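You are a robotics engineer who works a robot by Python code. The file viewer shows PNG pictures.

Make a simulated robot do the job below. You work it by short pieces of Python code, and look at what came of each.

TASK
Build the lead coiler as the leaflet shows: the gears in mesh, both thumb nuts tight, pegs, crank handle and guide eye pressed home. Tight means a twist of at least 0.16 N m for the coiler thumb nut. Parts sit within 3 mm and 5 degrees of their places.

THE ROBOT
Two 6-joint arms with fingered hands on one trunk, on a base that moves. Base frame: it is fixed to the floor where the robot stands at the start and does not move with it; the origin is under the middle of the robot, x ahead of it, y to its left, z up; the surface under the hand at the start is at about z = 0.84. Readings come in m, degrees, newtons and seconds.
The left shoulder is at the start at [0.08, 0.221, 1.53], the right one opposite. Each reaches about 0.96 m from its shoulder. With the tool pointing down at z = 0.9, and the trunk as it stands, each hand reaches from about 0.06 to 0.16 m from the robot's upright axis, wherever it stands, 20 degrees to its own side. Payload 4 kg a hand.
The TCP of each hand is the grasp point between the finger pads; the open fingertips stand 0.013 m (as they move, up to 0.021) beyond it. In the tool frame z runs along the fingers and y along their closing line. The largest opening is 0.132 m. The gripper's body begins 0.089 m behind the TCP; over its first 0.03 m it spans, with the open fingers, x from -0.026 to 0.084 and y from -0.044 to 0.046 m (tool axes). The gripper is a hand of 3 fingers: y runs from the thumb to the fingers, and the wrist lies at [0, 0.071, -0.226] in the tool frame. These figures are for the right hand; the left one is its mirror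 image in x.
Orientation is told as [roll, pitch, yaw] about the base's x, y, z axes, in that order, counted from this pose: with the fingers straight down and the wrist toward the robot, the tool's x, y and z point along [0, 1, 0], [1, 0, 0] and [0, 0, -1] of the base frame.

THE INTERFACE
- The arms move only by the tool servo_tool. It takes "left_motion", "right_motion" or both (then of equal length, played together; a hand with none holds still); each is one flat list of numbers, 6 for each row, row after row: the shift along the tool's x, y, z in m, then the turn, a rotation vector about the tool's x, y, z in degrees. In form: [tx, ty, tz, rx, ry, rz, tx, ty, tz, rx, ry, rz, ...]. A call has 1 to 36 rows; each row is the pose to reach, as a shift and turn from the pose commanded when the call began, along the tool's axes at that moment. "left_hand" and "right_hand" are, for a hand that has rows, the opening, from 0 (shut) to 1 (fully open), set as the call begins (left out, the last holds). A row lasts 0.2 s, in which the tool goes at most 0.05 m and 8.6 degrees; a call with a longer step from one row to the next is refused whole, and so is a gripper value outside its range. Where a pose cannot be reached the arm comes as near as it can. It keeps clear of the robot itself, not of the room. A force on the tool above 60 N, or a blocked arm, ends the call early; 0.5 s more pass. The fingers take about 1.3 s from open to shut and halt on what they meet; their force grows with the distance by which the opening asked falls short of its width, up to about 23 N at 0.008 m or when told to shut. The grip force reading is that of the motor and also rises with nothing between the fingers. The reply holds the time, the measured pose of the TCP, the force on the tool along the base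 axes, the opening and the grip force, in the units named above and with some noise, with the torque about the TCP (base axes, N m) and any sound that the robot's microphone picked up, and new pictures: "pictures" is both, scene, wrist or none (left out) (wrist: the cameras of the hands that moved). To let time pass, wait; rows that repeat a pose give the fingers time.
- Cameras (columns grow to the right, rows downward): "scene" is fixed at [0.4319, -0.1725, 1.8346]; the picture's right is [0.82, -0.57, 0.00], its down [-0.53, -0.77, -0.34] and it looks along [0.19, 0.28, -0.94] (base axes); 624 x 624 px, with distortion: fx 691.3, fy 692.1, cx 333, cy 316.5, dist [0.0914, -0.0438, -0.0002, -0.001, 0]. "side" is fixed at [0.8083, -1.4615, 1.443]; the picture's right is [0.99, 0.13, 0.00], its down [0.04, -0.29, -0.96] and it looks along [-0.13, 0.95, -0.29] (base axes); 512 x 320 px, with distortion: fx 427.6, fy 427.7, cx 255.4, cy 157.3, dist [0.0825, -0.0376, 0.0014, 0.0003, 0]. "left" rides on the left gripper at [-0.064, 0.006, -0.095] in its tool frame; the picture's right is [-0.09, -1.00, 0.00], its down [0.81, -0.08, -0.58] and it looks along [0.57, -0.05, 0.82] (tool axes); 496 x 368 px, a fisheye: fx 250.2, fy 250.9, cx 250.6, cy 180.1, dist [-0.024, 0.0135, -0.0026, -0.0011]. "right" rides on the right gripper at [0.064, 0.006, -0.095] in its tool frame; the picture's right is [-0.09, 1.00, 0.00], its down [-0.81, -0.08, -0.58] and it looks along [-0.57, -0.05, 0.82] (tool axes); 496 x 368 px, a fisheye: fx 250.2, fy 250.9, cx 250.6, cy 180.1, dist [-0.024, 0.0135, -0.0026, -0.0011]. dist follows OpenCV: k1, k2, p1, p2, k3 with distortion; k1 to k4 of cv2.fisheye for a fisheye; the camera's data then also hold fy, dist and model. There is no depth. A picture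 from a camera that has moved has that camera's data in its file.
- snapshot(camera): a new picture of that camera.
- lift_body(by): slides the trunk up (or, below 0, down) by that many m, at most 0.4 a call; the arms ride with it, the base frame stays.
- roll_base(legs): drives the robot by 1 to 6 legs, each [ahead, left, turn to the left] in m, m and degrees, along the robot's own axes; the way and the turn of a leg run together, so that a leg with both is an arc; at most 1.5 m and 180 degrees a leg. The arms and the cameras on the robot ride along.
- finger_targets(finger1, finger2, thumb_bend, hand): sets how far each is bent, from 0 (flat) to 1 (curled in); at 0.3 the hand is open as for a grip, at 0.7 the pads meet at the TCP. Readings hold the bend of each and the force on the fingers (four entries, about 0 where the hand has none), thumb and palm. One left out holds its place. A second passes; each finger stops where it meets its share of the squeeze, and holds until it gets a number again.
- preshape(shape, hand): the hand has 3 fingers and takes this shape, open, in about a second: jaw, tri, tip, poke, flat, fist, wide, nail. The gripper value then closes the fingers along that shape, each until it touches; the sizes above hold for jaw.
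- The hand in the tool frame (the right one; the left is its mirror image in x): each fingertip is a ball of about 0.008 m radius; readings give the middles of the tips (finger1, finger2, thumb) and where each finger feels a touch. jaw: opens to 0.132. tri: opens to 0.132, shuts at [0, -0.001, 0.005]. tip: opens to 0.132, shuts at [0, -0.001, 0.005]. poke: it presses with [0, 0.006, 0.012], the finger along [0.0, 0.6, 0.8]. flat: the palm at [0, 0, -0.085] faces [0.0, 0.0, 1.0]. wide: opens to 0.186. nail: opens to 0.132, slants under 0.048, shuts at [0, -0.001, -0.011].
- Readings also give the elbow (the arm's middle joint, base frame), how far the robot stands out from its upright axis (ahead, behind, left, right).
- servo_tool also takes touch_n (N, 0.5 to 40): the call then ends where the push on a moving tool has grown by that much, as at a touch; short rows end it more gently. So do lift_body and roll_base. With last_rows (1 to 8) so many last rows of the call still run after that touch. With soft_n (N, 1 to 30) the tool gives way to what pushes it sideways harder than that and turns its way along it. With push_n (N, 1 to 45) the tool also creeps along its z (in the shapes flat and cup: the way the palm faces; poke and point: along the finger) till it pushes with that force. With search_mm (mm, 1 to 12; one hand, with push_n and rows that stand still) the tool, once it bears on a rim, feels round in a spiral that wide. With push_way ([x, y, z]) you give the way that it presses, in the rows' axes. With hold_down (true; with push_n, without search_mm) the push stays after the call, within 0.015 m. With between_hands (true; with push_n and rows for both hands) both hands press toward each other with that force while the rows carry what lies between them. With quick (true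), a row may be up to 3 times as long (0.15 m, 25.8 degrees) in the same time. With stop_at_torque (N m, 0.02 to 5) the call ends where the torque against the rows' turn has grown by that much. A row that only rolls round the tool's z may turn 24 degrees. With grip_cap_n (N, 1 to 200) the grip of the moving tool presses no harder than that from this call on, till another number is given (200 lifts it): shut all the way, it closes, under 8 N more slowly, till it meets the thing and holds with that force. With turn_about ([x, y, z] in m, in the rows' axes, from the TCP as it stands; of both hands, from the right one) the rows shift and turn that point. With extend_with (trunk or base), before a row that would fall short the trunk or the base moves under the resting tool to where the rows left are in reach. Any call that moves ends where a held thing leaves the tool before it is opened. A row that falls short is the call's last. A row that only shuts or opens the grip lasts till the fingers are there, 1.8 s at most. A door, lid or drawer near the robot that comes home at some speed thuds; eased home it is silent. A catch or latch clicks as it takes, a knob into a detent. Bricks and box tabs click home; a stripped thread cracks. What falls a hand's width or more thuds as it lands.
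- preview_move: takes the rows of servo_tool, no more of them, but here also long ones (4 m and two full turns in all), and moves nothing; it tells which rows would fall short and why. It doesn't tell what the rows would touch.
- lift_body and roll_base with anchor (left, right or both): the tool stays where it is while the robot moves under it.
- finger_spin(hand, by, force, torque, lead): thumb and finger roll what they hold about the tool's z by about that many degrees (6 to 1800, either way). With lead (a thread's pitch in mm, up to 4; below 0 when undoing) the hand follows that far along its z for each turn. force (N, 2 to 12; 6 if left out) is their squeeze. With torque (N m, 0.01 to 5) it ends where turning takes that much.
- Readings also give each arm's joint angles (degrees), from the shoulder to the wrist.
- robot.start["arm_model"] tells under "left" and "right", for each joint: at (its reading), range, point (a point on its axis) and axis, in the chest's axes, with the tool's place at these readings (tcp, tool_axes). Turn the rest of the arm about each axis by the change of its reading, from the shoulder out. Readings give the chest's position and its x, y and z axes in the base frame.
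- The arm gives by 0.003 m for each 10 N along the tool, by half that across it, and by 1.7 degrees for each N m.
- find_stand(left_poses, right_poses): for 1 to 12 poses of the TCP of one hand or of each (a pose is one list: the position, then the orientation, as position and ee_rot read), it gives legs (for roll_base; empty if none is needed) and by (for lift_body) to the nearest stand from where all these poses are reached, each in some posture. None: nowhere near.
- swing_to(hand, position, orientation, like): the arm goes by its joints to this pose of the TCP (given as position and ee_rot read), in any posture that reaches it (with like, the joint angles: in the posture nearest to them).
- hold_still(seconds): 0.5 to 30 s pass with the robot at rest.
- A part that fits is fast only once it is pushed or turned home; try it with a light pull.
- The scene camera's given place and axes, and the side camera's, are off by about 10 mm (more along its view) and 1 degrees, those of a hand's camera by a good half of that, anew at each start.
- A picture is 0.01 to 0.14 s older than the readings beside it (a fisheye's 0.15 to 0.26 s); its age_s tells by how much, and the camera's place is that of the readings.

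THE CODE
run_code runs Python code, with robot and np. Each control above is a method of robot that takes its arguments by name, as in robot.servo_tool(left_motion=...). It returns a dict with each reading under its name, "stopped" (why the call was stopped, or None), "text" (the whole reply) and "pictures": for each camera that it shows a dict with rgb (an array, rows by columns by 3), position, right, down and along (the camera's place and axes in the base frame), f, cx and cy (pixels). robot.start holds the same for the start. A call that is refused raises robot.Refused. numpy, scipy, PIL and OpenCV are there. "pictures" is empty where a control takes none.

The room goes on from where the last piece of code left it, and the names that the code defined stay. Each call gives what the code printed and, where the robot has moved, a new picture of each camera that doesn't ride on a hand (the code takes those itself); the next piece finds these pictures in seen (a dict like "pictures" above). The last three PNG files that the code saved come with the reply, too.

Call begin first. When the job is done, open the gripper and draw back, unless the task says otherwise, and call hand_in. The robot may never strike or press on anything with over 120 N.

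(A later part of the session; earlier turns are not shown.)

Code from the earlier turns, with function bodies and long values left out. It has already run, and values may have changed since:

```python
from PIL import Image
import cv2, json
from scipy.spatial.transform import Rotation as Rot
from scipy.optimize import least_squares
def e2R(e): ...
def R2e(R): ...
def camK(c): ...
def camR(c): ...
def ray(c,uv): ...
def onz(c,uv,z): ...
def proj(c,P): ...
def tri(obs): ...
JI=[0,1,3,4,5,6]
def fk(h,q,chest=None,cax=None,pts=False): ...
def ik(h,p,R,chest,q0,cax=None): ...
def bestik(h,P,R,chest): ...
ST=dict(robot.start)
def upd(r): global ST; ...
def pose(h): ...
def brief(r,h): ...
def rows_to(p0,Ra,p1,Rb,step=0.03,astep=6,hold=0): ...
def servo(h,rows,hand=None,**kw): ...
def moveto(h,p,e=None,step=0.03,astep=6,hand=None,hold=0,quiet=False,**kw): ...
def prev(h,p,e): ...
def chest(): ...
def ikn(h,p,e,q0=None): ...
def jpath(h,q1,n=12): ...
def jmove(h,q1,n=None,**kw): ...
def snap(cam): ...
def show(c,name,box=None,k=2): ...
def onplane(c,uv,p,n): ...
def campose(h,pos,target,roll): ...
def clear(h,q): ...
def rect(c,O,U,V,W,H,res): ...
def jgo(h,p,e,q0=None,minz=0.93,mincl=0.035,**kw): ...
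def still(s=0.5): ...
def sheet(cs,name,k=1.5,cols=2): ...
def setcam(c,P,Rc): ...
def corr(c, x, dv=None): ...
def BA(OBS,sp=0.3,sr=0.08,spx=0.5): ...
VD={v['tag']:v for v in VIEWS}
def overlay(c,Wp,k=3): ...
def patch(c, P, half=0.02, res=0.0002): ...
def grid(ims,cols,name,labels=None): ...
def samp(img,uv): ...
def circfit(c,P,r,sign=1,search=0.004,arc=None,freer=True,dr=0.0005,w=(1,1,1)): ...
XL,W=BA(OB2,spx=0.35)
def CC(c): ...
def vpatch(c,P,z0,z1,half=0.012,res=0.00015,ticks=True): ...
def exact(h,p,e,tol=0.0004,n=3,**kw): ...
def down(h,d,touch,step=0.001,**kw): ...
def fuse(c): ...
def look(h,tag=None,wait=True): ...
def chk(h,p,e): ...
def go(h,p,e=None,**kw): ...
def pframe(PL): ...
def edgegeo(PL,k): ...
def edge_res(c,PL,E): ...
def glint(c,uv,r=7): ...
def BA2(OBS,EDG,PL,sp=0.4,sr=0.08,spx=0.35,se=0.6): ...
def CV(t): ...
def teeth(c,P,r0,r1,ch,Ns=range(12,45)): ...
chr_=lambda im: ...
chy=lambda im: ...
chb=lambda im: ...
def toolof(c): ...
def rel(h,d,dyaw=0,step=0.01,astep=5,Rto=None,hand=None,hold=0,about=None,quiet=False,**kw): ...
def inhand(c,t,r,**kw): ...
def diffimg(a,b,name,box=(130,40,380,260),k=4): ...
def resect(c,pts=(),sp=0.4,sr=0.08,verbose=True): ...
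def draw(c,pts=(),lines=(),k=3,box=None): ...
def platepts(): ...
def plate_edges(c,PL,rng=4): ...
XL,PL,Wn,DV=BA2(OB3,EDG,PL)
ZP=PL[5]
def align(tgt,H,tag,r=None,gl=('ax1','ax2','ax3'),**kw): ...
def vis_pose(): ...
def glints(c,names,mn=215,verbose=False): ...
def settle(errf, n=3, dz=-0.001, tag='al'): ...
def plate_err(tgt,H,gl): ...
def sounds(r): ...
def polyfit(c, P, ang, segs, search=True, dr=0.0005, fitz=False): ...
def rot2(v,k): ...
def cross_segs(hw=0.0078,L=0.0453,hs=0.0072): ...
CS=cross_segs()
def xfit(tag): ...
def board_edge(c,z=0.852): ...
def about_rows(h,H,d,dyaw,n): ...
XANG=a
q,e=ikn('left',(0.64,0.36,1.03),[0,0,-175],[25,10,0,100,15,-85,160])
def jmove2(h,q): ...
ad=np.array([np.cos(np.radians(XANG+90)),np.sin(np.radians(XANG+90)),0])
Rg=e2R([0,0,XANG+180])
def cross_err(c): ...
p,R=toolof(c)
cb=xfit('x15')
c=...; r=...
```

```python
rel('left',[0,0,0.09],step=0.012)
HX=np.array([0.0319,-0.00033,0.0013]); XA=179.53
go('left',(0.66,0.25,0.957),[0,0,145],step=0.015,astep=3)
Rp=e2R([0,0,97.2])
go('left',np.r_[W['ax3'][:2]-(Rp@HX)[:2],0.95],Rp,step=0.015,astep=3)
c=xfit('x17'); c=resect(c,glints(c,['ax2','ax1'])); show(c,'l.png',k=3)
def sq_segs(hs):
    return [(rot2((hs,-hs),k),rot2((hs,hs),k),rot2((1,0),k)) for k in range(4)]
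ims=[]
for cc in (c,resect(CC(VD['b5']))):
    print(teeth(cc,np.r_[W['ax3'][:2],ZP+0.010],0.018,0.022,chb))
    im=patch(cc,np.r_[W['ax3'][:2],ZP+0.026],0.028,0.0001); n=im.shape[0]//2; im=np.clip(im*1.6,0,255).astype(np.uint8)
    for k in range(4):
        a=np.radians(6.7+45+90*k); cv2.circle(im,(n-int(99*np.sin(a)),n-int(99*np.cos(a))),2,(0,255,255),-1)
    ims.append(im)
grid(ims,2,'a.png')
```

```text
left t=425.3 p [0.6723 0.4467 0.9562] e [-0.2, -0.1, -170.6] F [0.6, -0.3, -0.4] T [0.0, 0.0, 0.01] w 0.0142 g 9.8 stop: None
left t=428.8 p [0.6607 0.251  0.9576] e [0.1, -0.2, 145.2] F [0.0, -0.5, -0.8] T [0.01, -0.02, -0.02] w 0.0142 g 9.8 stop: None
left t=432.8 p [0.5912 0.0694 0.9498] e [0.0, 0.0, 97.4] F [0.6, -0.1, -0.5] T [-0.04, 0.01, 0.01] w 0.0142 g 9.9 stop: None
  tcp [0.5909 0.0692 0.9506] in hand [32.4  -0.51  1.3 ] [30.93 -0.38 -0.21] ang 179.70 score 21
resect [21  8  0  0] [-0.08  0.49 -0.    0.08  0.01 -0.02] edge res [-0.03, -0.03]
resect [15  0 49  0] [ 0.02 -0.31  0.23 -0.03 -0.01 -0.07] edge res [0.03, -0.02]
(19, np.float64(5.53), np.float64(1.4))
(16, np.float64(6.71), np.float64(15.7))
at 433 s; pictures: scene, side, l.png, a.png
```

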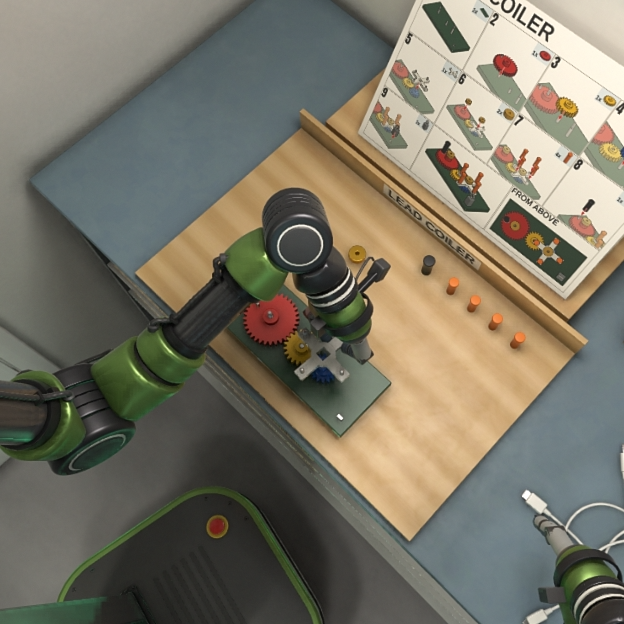

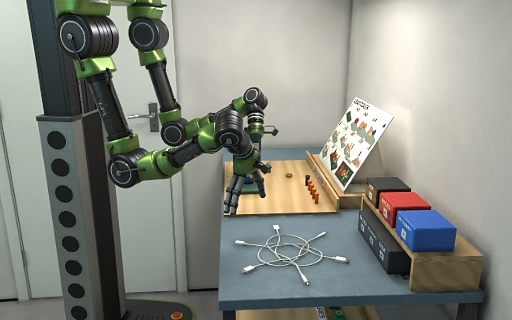

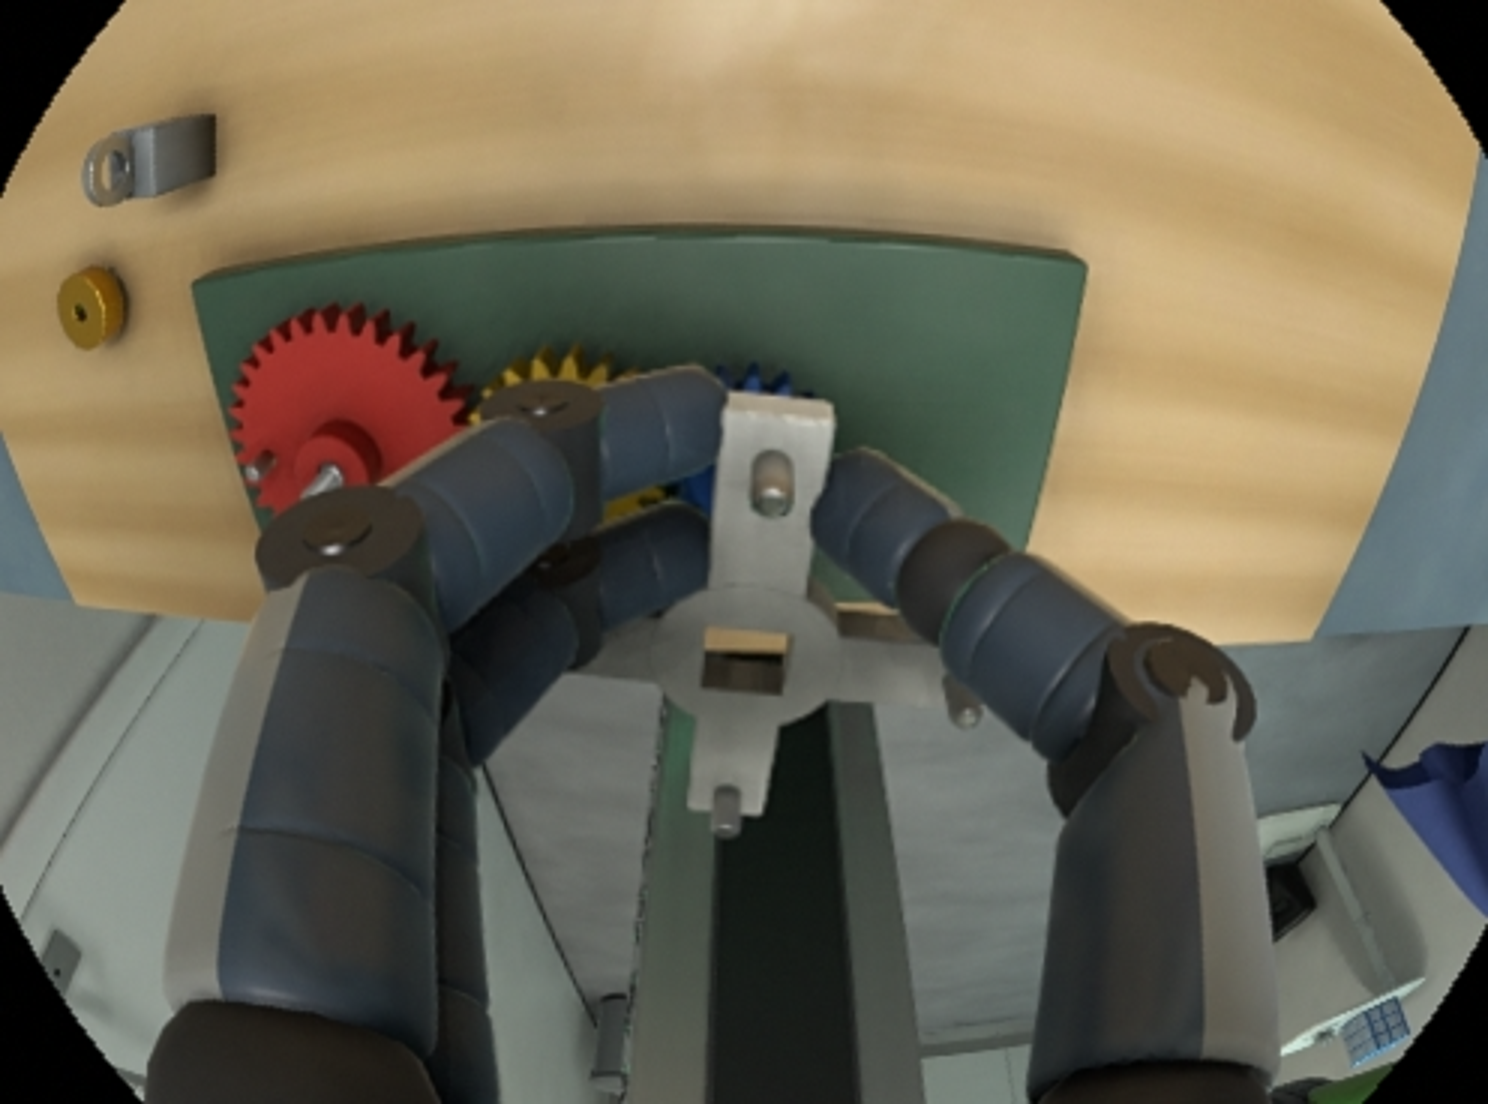

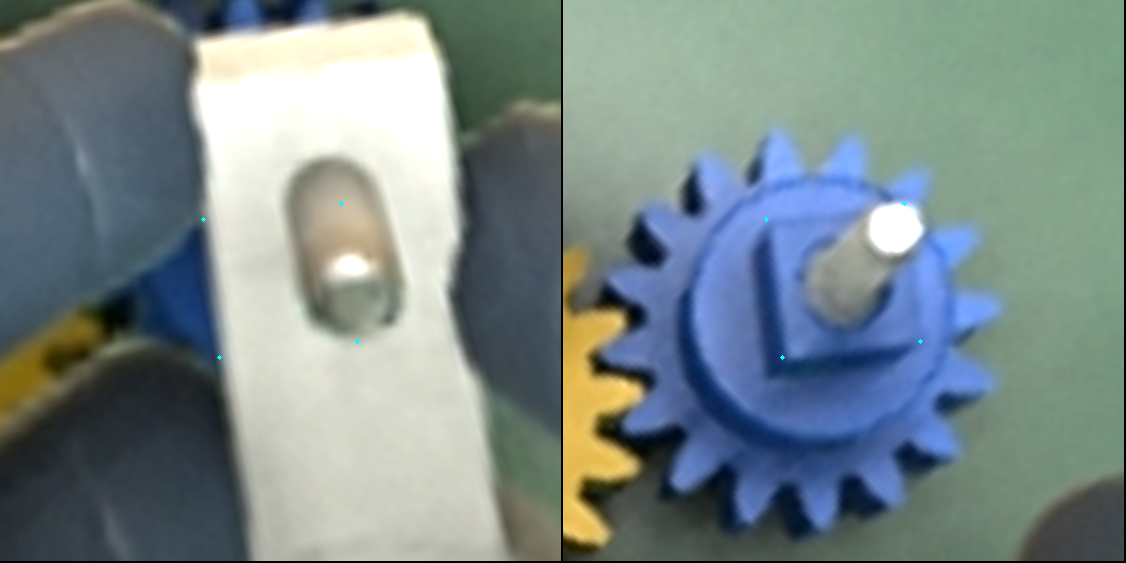

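```python
tgt=np.r_[W['ax3'][:2],0.895]
def rightcam(az,el,dist,roll,tgt,q0=None):
    d=np.array([np.cos(np.radians(az))*np.cos(np.radians(el)),np.sin(np.radians(az))*np.cos(np.radians(el)),np.sin(np.radians(el))])
    p,R=campose('right',tgt+d*dist,tgt,roll); best=None
    for q00 in ([q0] if q0 is not None else [ST['right_joint angles'],[10,10,0,100,0,-60,160],[10,10,0,100,0,-60,-160]]):
        q,e=ikn('right',p,R,q00)
        if best is None or e<best[1]-0.5: best=(q,e)
    return p,R,best[0],best[1]
print(ST['right_joint angles'])
for az in(-83,-60):
  for el in (20,30):
    for roll in(180,150,-150,120,-120):
        p,R,q,e=rightcam(az,el,0.21,roll,tgt); T=p+np.array([[0,0.083,0.013],[0,-0.084,0.013]])@R.T
        print(az,el,roll,p,R2e(R).round(0),q[JI].round(0),round(e,1),T.round(3).tolist())
```

```text
[12.7, 9.5, 0.0, 110.9, 39.0, -102.9, 122.1]
-83 20 180 [ 0.57   -0.0251  0.9269] [ -35.    3. -169.] [ -22.   -2.  110.   21.  -59. -160.] 0.0 [[0.488, -0.034, 0.912], [0.651, -0.001, 0.921]]
-83 20 150 [ 0.571  -0.0252  0.9265] [ -29.   31. -157.] [-21. -11. 111.  47. -35. 158.] 0.0 [[0.508, -0.045, 0.874], [0.64, 0.012, 0.96]]
-83 20 -150 [ 0.5694 -0.0249  0.9278] [ -34.  -25. -179.] [ -20.    9.  100.   18.  -83. -140.] 0.0 [[0.49, -0.019, 0.953], [0.641, -0.016, 0.882]]
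-83 20 120 [ 0.5721 -0.025   0.9265] [ -11.   56. -133.] [-17. -14. 103. 101. -39.  87.] 0.0 [[0.546, -0.05, 0.851], [0.61, 0.019, 0.989]]
-83 20 -120 [ 0.5692 -0.0245  0.9289] [-26. -52. 165.] [ -18.   19.   84.   22.  -99. -124.] 0.0 [[0.513, -0.003, 0.988], [0.611, -0.03, 0.855]]
-83 30 180 [ 0.5692 -0.0182  0.9425] [ -25.    2. -168.] [ -28.    2.  113.    8.  -67. -156.] 0.0 [[0.487, -0.03, 0.927], [0.651, 0.005, 0.934]]
-83 30 150 [ 0.5702 -0.0183  0.9421] [ -19.   27. -151.] [-26.  -9. 116.  25. -41. 172.] 0.0 [[0.509, -0.047, 0.893], [0.638, 0.024, 0.97]]
-83 30 -150 [ 0.5685 -0.0178  0.9433] [-24. -24. 176.] [ -26.   13.  102.    7.  -90. -137.] 0.0 [[0.488, -0.008, 0.966], [0.641, -0.017, 0.899]]
-83 30 120 [ 0.5713 -0.0182  0.9421] [   0.   49. -124.] [-21. -14. 110.  79. -36. 103.] 0.0 [[0.546, -0.055, 0.871], [0.608, 0.036, 0.997]]
-83 30 -120 [ 0.5684 -0.0173  0.9443] [-12. -48. 154.] [ -22.   22.   86.   12. -106. -121.] 0.0 [[0.511, 0.014, 0.997], [0.612, -0.035, 0.874]]
-60 20 180 [ 0.6052 -0.014   0.9269] [ -35.    3. -146.] [-17.  12.  93.  42. -70. 172.] 5.8 [[0.533, -0.054, 0.912], [0.671, 0.04, 0.921]]
-60 20 150 [ 0.6061 -0.0136  0.9265] [ -29.   31. -134.] [-13.   4.  96.  68. -61. 136.] 0.0 [[0.556, -0.057, 0.874], [0.655, 0.047, 0.96]]
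-60 20 -150 [ 0.6045 -0.014   0.9278] [ -34.  -25. -156.] [ -20.   23.   81.   27.  -86. -163.] 0.0 [[0.529, -0.04, 0.953], [0.667, 0.022, 0.882]]
-60 20 120 [ 0.6071 -0.013   0.9265] [ -11.   56. -110.] [ -9.   3.  86.  97. -70.  93.] 0.0 [[0.592, -0.046, 0.851], [0.625, 0.042, 0.989]]
-60 20 -120 [ 0.6042 -0.0137  0.9289] [ -26.  -52. -172.] [ -20.   36.   58.   21.  -98. -147.] 0.0 [[0.544, -0.016, 0.988], [0.645, -0.002, 0.855]]
-60 30 180 [ 0.6017 -0.0079  0.9425] [ -25.    2. -145.] [-21.  12.  98.  33. -72. 172.] 21.0 [[0.531, -0.051, 0.927], [0.668, 0.045, 0.934]]
-60 30 150 [ 0.6027 -0.0077  0.9421] [ -19.   27. -128.] [-18.   4. 103.  54. -61. 141.] 0.0 [[0.557, -0.058, 0.893], [0.649, 0.058, 0.97]]
-60 30 -150 [ 0.6009 -0.0078  0.9433] [ -24.  -24. -161.] [ -25.   23.   87.   16.  -90. -159.] 0.0 [[0.523, -0.03, 0.966], [0.667, 0.021, 0.899]]
-60 30 120 [ 0.6037 -0.0071  0.9421] [   0.   49. -101.] [-12.   1.  95.  86. -67.  97.] 0.0 [[0.595, -0.051, 0.871], [0.616, 0.057, 0.997]]
-60 30 -120 [ 0.6006 -0.0074  0.9443] [-12. -48. 177.] [ -24.   35.   65.   12. -102. -142.] 0.0 [[0.536, -0.001, 0.997], [0.648, -0.007, 0.874]]
at 433 s; pictures: none, as the robot has not moved
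```

```python
pR,RR,qR,e=rightcam(-83,25,0.225,180,tgt,[-25,0,0,111,15,-63,-158]); print(pR,R2e(RR),qR,e)
jgo('right',(0.63,-0.33,1.02),[5,0,-125],minz=0.93)
q,e=ikn('right',(0.60,-0.25,1.02),RR,[0,0,0,111,15,-70,-158]); print(q,e,clear('right',q))
for p,R in jpath('right',q,8): print(p,R2e(R).round(0))
assert e<1 and clear('right',q)[1]>0.95 and clear('right',q)[0]>0.08
jmove2('right',q)
go('right',pR+[0,-0.04,0.02],RR,step=0.02); go('right',pR,RR,step=0.01)
XR=np.zeros(6)
cr=look('right','r1'); show(cr,'r.png',k=3)
```

```text
[ 0.5713 -0.0355  0.9412] [ -29.7955    2.6537 -168.3152] [ -22.4408   -0.4083    0.      113.3919   16.0048  -64.8695 -159.1746] 5.034264989366158e-13
right t=434.5 p [ 0.6332 -0.3333  1.0196] e [4.8, -0.4, -125.1] F [-0.5, -0.1, 0.0] T [-0.03, 0.0, -0.02] w 0.132 g 0.0 stop: None
[11.0, 12.4, 0.0, 118.1, 35.3, -104.7, 129.4]
[   8.8563    6.7613    0.      122.3828   33.5377  -91.6733 -172.    ] 34.1537732868902 (np.float64(0.2672015664176362), np.float64(1.0073012859344677))
[ 0.6293 -0.331   1.0204] [   5.   -0. -125.]
[ 0.6833 -0.3481  1.0374] [ 29.  -8. -98.]
[ 0.729  -0.3335  1.0739] [ 48. -26. -76.]
[ 0.7479 -0.2921  1.114 ] [ 61. -50. -56.]
[ 0.7332 -0.2396  1.1403] [ 59. -76. -28.]
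[ 0.6923 -0.1964  1.1407] [-66. -74. 123.]
[ 0.6433 -0.1792  1.1144] [-65. -46. 148.]
[ 0.6072 -0.1943  1.0727] [-51. -21. 166.]
[ 0.5992 -0.235   1.0341] [ -31.   -0. -173.]
Traceback (most recent call last):
  File "code73", line 6, in <module>
    assert e<1 and clear('right',q)[1]>0.95 and clear('right',q)[0]>0.08
           ^^^^^^^^^^^^^^^^^^^^^^^^^^^^^^^^^^^^^^^^^^^^^^^^^^^^^^^^^^^^^
AssertionError
at 435 s; pictures: scene, side
```

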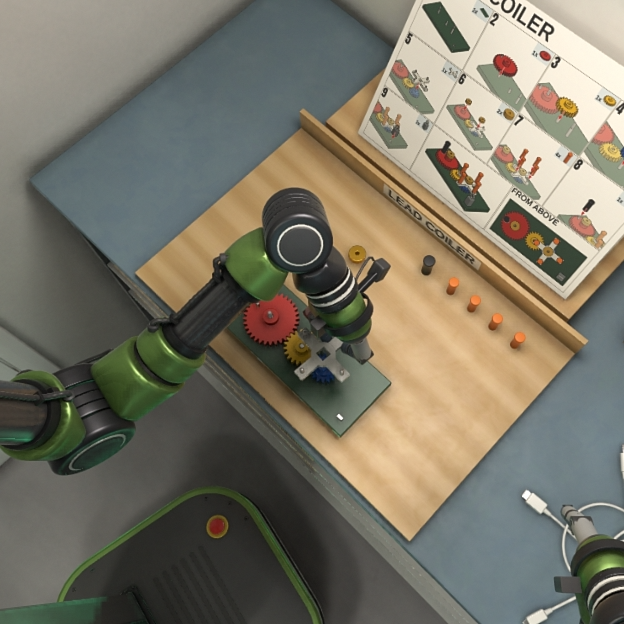

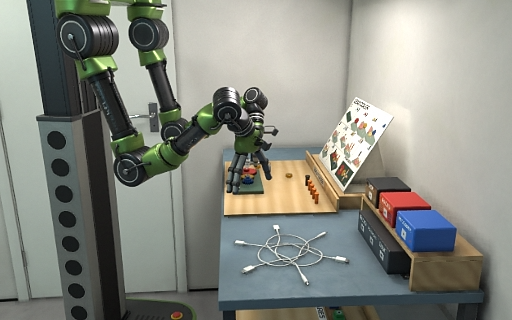

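```python
q=np.array([5,7,0,121,28,-88,-160.]); print(clear('right',q),fk('right',q,*chest())[0])
jmove2('right',q)
jgo('right',pR+[0,-0.06,0.03],RR,qR,minz=0.92); go('right',pR,RR,step=0.01)
XR=np.zeros(6)
cr=look('right','r1'); show(cr,'r.png',k=3)
```

```text
(np.float64(0.25926049470845286), np.float64(1.0073012859344677)) [ 0.6148 -0.2071  1.0332]
right t=440.5 p [ 0.75   -0.2399  1.132 ] e [60.0, -73.5, -33.1] F [-1.5, -0.4, 0.7] T [-0.02, 0.01, 0.02] w 0.132 g 0.0 stop: None
[7.9, 9.7, 0.0, 119.4, 31.6, -96.0, -15.4]
right t=446.4 p [ 0.6185 -0.2086  1.0322] e [-34.7, -4.2, 178.1] F [0.5, 0.6, 0.2] T [0.01, 0.0, -0.02] w 0.132 g 0.1 stop: None
[5.0, 7.0, 0.0, 121.2, 27.9, -88.2, -159.7]
right t=448.2 p [ 0.5741 -0.0968  0.969 ] e [-30.0, 2.5, -168.1] F [-0.2, -0.1, 0.4] T [0.02, 0.01, 0.0] w 0.132 g 0.1 stop: None
[-13.2, -1.7, 0.0, 119.9, 22.6, -72.5, -165.9]
right t=450.0 p [ 0.5719 -0.0349  0.9409] e [-29.5, 2.6, -168.2] F [0.1, 0.0, -0.1] T [0.0, 0.03, 0.01] w 0.132 g 0.0 stop: None
at 451 s; pictures: scene, side, r.png
```

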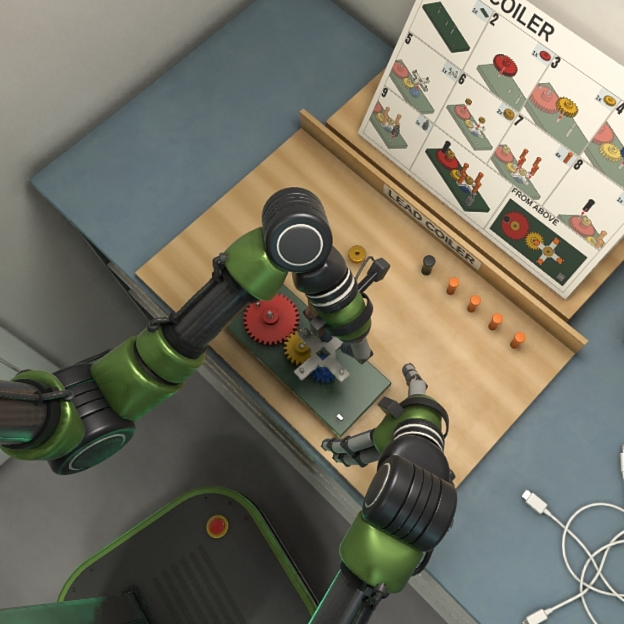

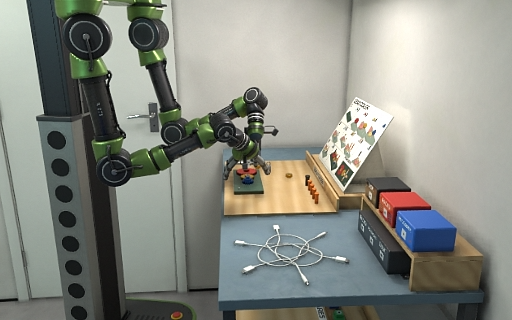

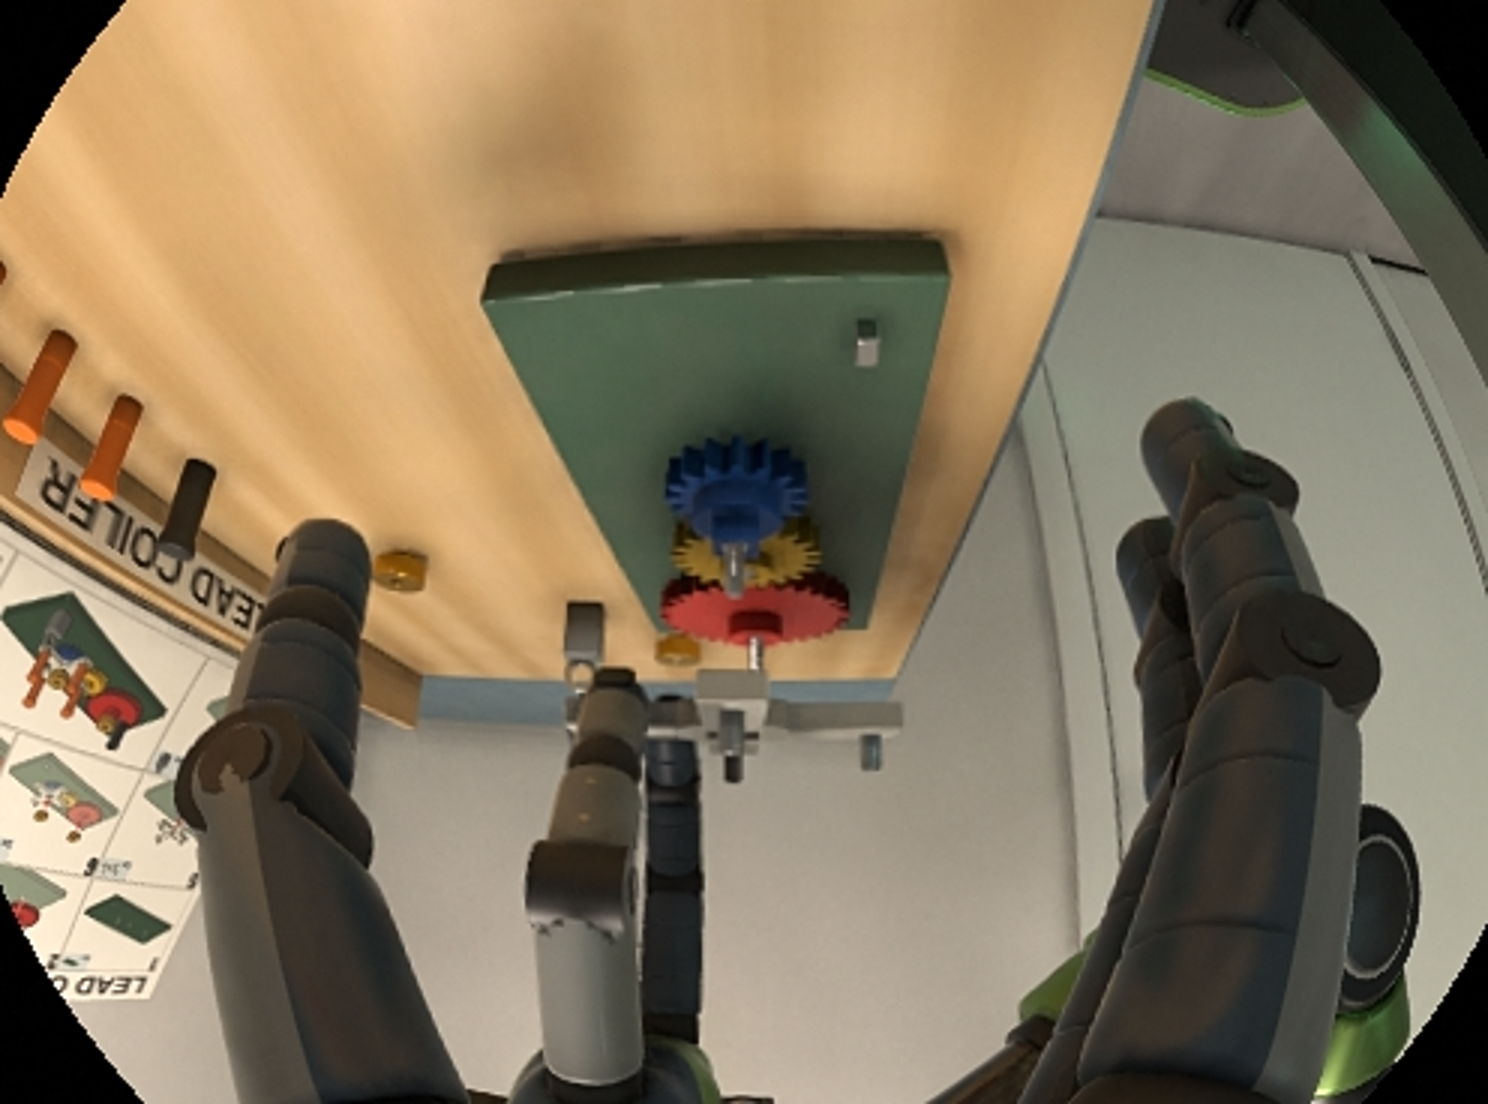

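```python
def fitR(c,pk,k=3,prior=None):
    pts=[(W[n],np.array(uv)/k-0.5+0.5/k) for n,uv in pk.items()]; x=np.zeros(6) if prior is None else prior
    for it in range(3):
        E=plate_edges(corr(c,x),PL,rng=4) if it else []
        def f(x):
            cc=corr(c,x); return np.concatenate([(proj(cc,P)-uv)/0.5 for P,uv in pts]+[edge_res(cc,PL,E)/0.5,x[:3]/6,x[3:]/0.6])
        s=least_squares(f,x,loss='soft_l1',f_scale=2); x=s.x
    print(x,len(E),(s.fun[:2*len(pts)]*0.5).round(1),np.sqrt(np.diag(np.linalg.inv(s.jac.T@s.jac))).round(2)); return x
XR=fitR(cr,dict(p2=(22,429),p1=(97,487),handle=(176,551),nutB=(399,580),ax3=(736,591)))
Rp=e2R([0,0,97.1])
rel('left',[0,0,0.922-pose('left')[0][2]],Rto=Rp,step=0.006)
def ring(P,r,n=24): return [np.array(P)+[r*np.cos(t),r*np.sin(t),0] for t in np.linspace(0,2*np.pi,n,endpoint=False)]
def crosspts(p,R):
    o=p+R@HX; Rz=Rot.from_euler('z',R2e(R)[2]+XA,degrees=True).as_matrix(); P=[]
    for k in range(4):
        for v in((0.0453,0.0078),(0.0453,-0.0078),(0.0072,0.0072)): P.append(o+Rz@np.r_[rot2(v,k),0])
        P.append(o+Rz@np.r_[rot2((0.038,0),k),0.010])
    return P
def both(tag,box=(190,150,310,270)):
    c=CC(look('left',tag)); c=resect(c,glints(c,['ax1'])); p,R=toolof(c); print('tcp',p,R2e(R),'err',(W['ax3']-(p+R@HX))*1000)
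    cr=CC(look('right',tag+'r',wait=False)); P=crosspts(p,R)+[W['ax3']]+[np.r_[W['ax3'][:2],ZP+0.026]+0.0099*np.array([np.cos(a),np.sin(a),0]) for a in np.radians(6.7+45+90*np.arange(4))]
    a=draw(c,P,k=5,box=(170,110,340,290)); b=draw(cr,P,k=7.5,box=box)[::-1,::-1]
    Image.fromarray(np.concatenate([a,b],1)).save('a.png'); return c,cr
c,cr=both('x18')
```

```text
[ 2.8528 -5.5626  0.825  -0.5825  0.5851 -0.7734] 61 [-0.2  0.5  0.   0.5 -0.3 -0.9 -0.5  0.2 -1.   0.5] [0.51 0.8  0.64 0.18 0.13 0.11]
left t=452.1 p [0.5916 0.0704 0.9219] e [0.1, 0.0, 96.8] F [-0.2, 0.1, -0.5] T [-0.01, -0.01, -0.03] w 0.0122 g 10.0 stop: None
resect [17  9  0  0] [-0.03  0.18  0.07  0.03  0.01 -0.01] edge res [-0.01, -0.02]
tcp [0.5917 0.0707 0.9223] [ 0.0617 -0.0174 96.8453] err [  0.1578   0.3485 -13.4691]
at 453 s; pictures: scene, side, a.png
```

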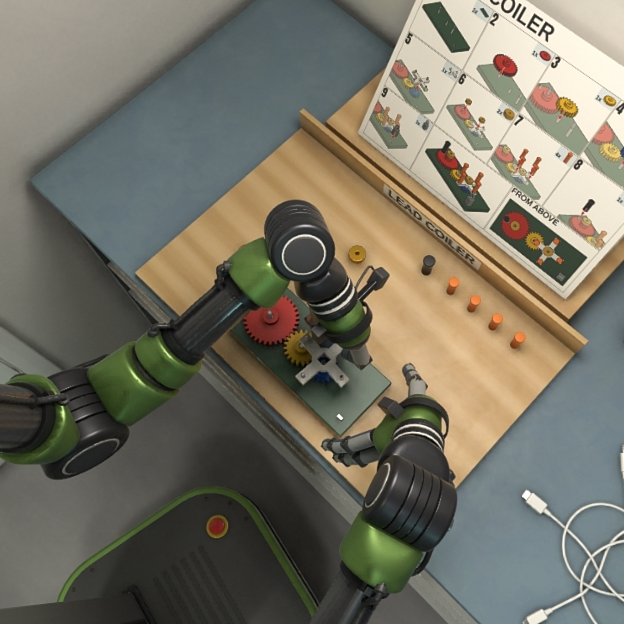

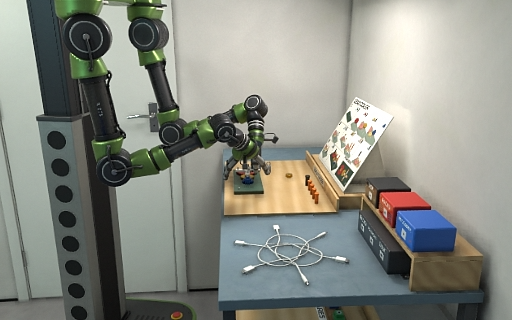

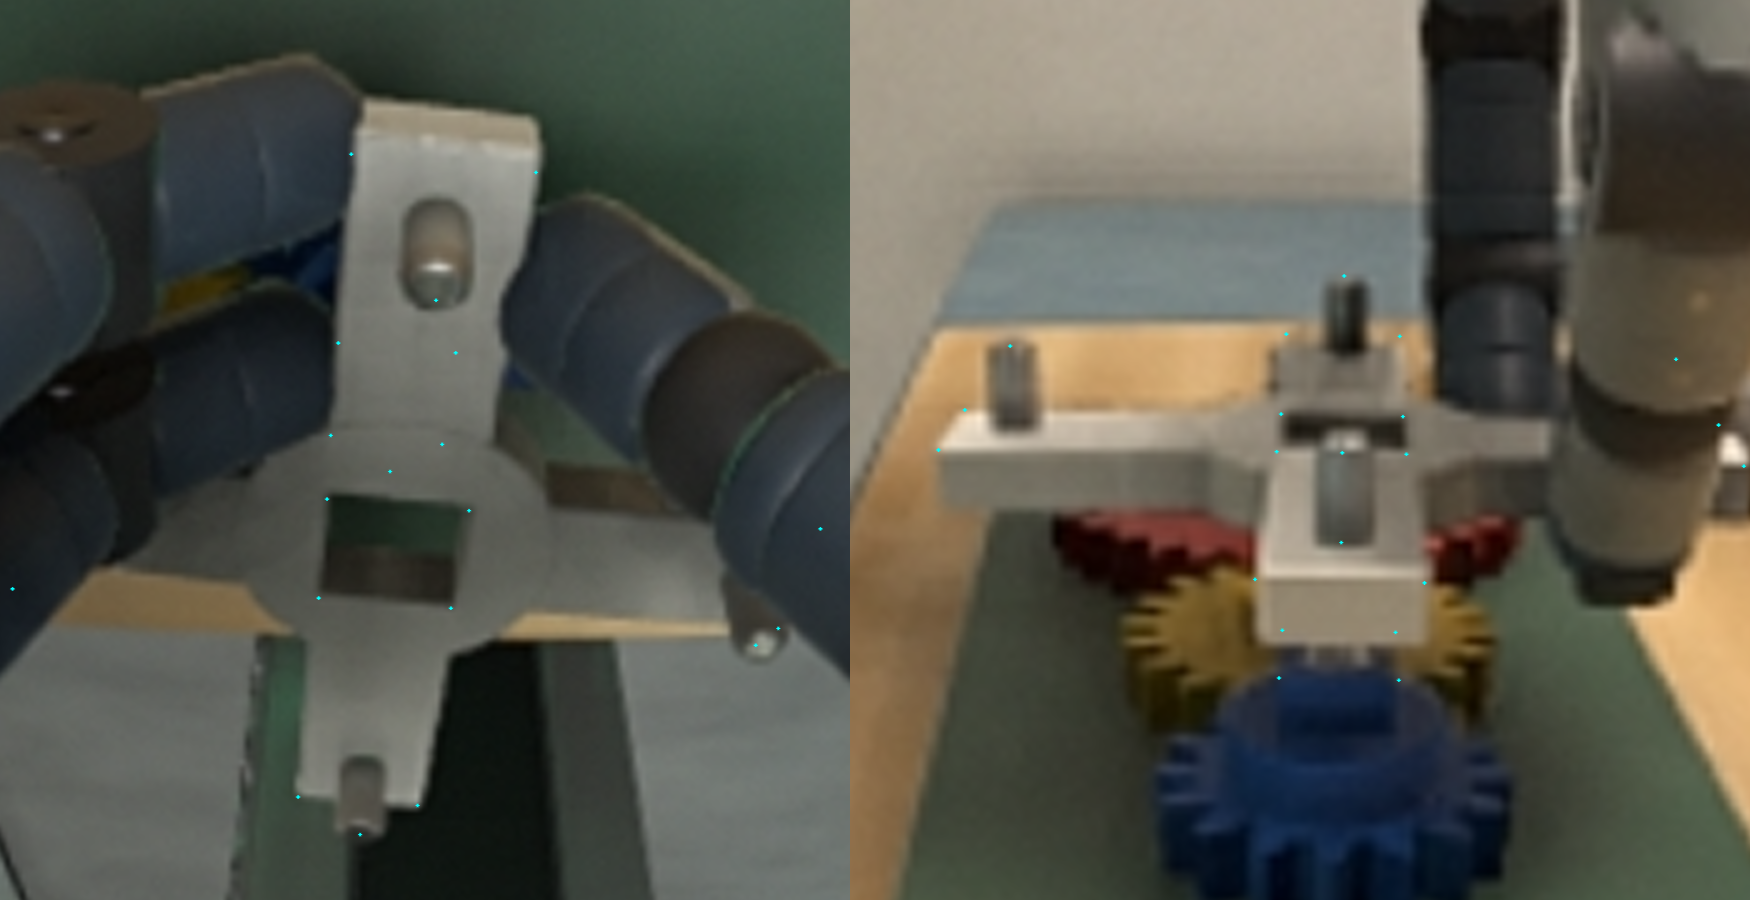

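```python
print(ST['left_finger forces'],ST['left_width'],ST['left_fingertips'])
def Lpx(x,y,k=5,box=(170,110)): return np.array([box[0]+(x+0.5)/k-0.5,box[1]+(y+0.5)/k-0.5])
def Rpx(x,y,k=7.5,box=(190,150,310,270),ox=850): return np.array([box[2]-(x-ox+0.5)/k-0.5,box[3]-(y+0.5)/k-0.5])
# cross frame = tool x, y; z down
def model(d):
    L,hw,hs,rp,hp,th=d
    return dict(pn=(-rp,0,-hp),pf=(rp,0,-hp),pt=(0,-rp,-hp),pg=(0,rp,-hp),h1=(-hs,hs,0),h2=(-hs,-hs,0),h3=(hs,-hs,0),h4=(hs,hs,0),f1=(L,hw,0),f2=(L,-hw,0),n1=(-L,hw,0),n2=(-L,-hw,0),t1=(hw,-L,0),t2=(-hw,-L,0),t1b=(hw,-L,th),t2b=(-hw,-L,th),g1=(hw,L,0),g2=(-hw,L,0))
oL=dict(pn=(436,284),pf=(361,829),pt=(760,645),h1=(330,493),h2=(470,503),h3=(455,603),h4=(319,593),f1=(299,795),f2=(418,806),n1=(358,131),n2=(541,148))
oR=dict(t1=(1257,565),t2=(1427,570),t1b=(1257,640),t2b=(1425,644),f2=(938,450),f1=(965,412),g1=(1283,345),g2=(1398,348),pf=(1010,345),pg=(1345,283),pt=(1345,440))
p,R=toolof(c); d0=np.array([45.5,7.8,7.2,38,10,8])
def f(x):
    M=model(x[6:]*1e-3); Rx=Rot.from_rotvec(x[3:6],degrees=True).as_matrix(); T=lambda v:p+R@(x[:3]*1e-3+Rx@np.array(v))
    return np.concatenate([proj(c,T(M[n]))-Lpx(*uv) for n,uv in oL.items()]+[proj(cr,T(M[n]))-Rpx(*uv) for n,uv in oR.items()]+[(x[6:]-d0)*0.5])
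s=least_squares(f,np.r_[HX*1e3,0,0,0,d0]); print(s.x,s.fun.round(1))
```

```text
[4.7, 4.2, 0.0, 0.1, 8.7, 0.0] 0.0122 [[-0.0122, 0.013, 0.0045], [0.0118, 0.013, 0.006], [0.0002, -0.0149, 0.0044]]
[31.3169 -0.552   1.6321  2.13    0.3167  0.5166 46.3335  7.7577  7.2176 38.3356  9.8919  6.9558] [-0.1  0.1 -0.5  0.4  0.   0.5 -0.1 -0.6  0.3  0.4 -0.4  0.2  0.3 -0.5  0.1  0.3 -0.1  0.5 -0.3  0.2 -0.1  1.1 -0.5 -0.6 -0.5 -0.5 -0.4 -0.1 -0.3 -0.1  0.6
  0.3  0.6 -0.1 -1.  -0.2 -0.6 -0.2 -0.4 -0.3 -0.5 -0.7 -0.5 -0.4  0.4 -0.   0.   0.2 -0.1 -0.5]
at 453 s; pictures: none, as the robot has not moved
```

```python
HX=s.x[:3]*1e-3; RX=Rot.from_rotvec(s.x[3:6],degrees=True).as_matrix(); DX=s.x[6:]*1e-3
def crosspts(p,R): return [p+R@(HX+RX@np.array(v)) for v in model(DX).values()]
Rp=e2R([0,0,96.7])@RX.T
def moveH(H,tgt,Rb,p,R,**kw):
    # bring the hand's point H to tgt with the tool at Rb; p,R is the best estimate of the present pose
    return servo('left',rows_to(p,R,np.array(tgt)-Rb@H,Rb,kw.pop('step',0.004),2,kw.pop('hold',1)),**kw)
p,R=toolof(c)
r=moveH(HX,np.r_[W['ax3'][:2],0.917],Rp,p,R); brief(r,'left')
r=down('left',0.0145,2.0,step=0.001)
c,cr=both('x19')
```

```text
left t=453.5 p [0.5907 0.0703 0.9185] e [-0.5, -1.9, 97.2] F [0.0, 0.9, 0.6] T [-0.01, 0.0, 0.02] w 0.0122 g 9.7 stop: None
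left t=457.2 p [0.5905 0.0717 0.9037] e [-0.5, -1.9, 97.4] F [0.4, 0.6, -0.5] T [0.0, 0.0, 0.0] w 0.0122 g 10.1 stop: None
resect [16  8  0 16] [ 0.45 -0.1   0.43  0.03 -0.03  0.02] edge res [0.05, -0.09, -0.02]
tcp [0.5907 0.071  0.9042] [-0.4868 -1.9435 97.3349] err [0.4957 0.3969 5.3107]
at 458 s; pictures: scene, side, a.png
```

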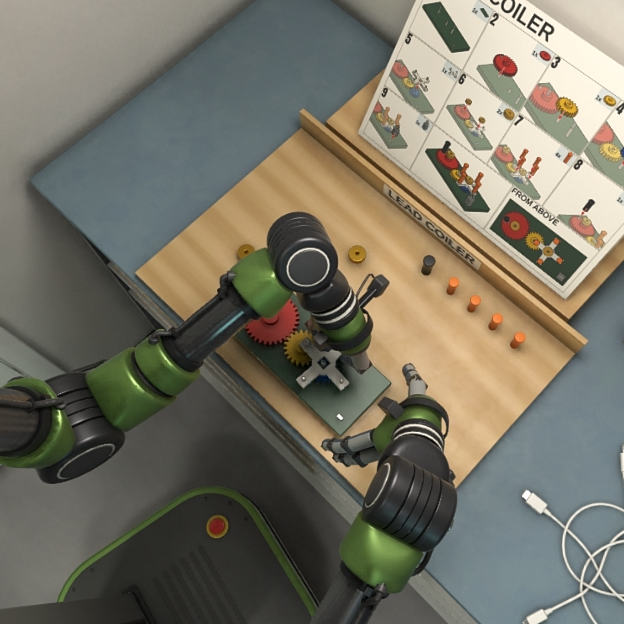

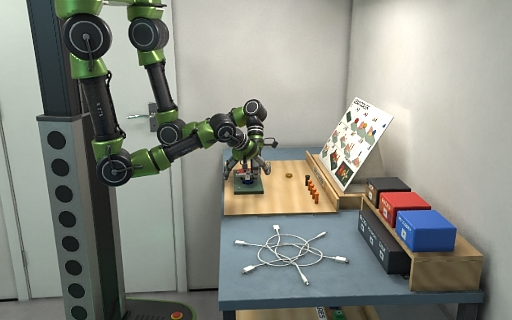

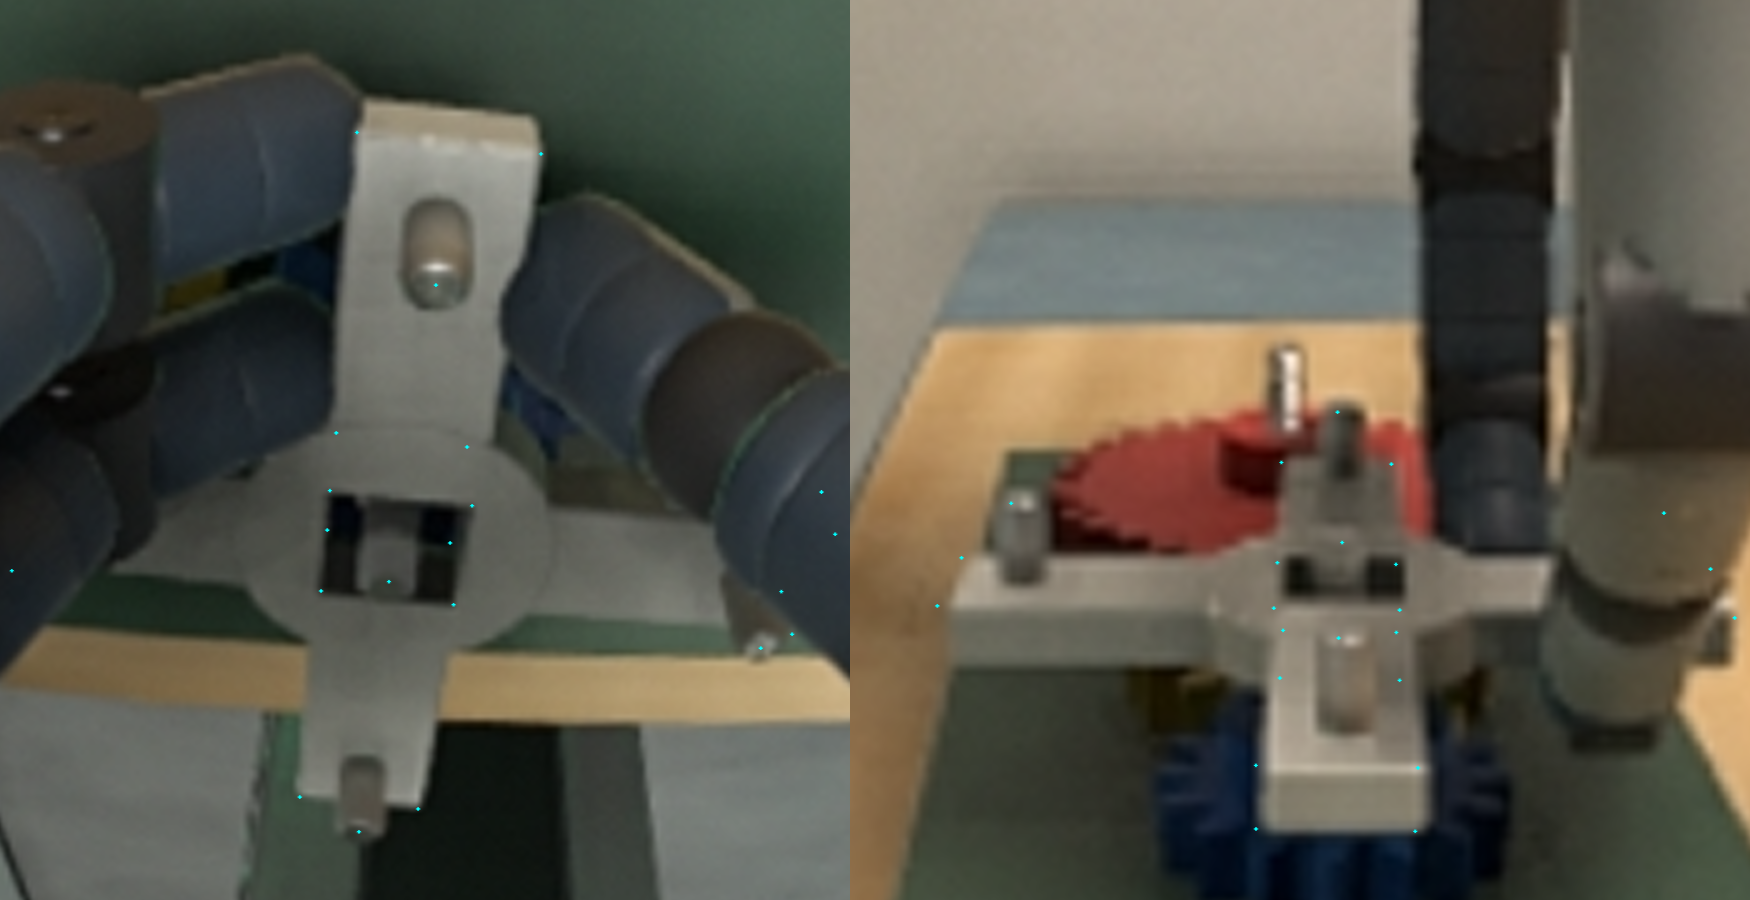

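```python
rel('left',[-0.0005,0.0004,-0.0005],hold=1)
r=down('left',0.0105,2.0,step=0.0005); sounds(r); r=still(0.6); brief(r,'left')
c,cr=both('x20'); print(ST['left_finger forces'])
```

```text
left t=458.5 p [0.5897 0.0706 0.9028] e [-0.6, -1.9, 97.3] F [0.8, -0.5, -0.4] T [0.02, 0.0, 0.02] w 0.0122 g 9.9 stop: None
left t=462.9 p [0.5895 0.072  0.8926] e [-0.3, -1.9, 97.6] F [0.6, 0.6, 1.1] T [0.01, 0.03, 0.01] w 0.0122 g 10.2 stop: None
left t=463.5 p [0.5894 0.0719 0.8925] e [-0.3, -1.8, 97.3] F [0.3, 0.0, 1.8] T [0.0, 0.0, -0.01] w 0.0122 g 10.0 stop: None
resect [15  8  0 27] [ 0.08  0.43  0.6   0.11  0.01 -0.02] edge res [0.01, -0.12, -0.02]
tcp [0.5898 0.0717 0.8932] [-0.3938 -1.9778 97.3088] err [ 1.4015 -0.328  16.3087]
[4.9, 5.0, 0.0, 0.0, 9.3, 0.0]
at 464 s; pictures: scene, side, a.png
```

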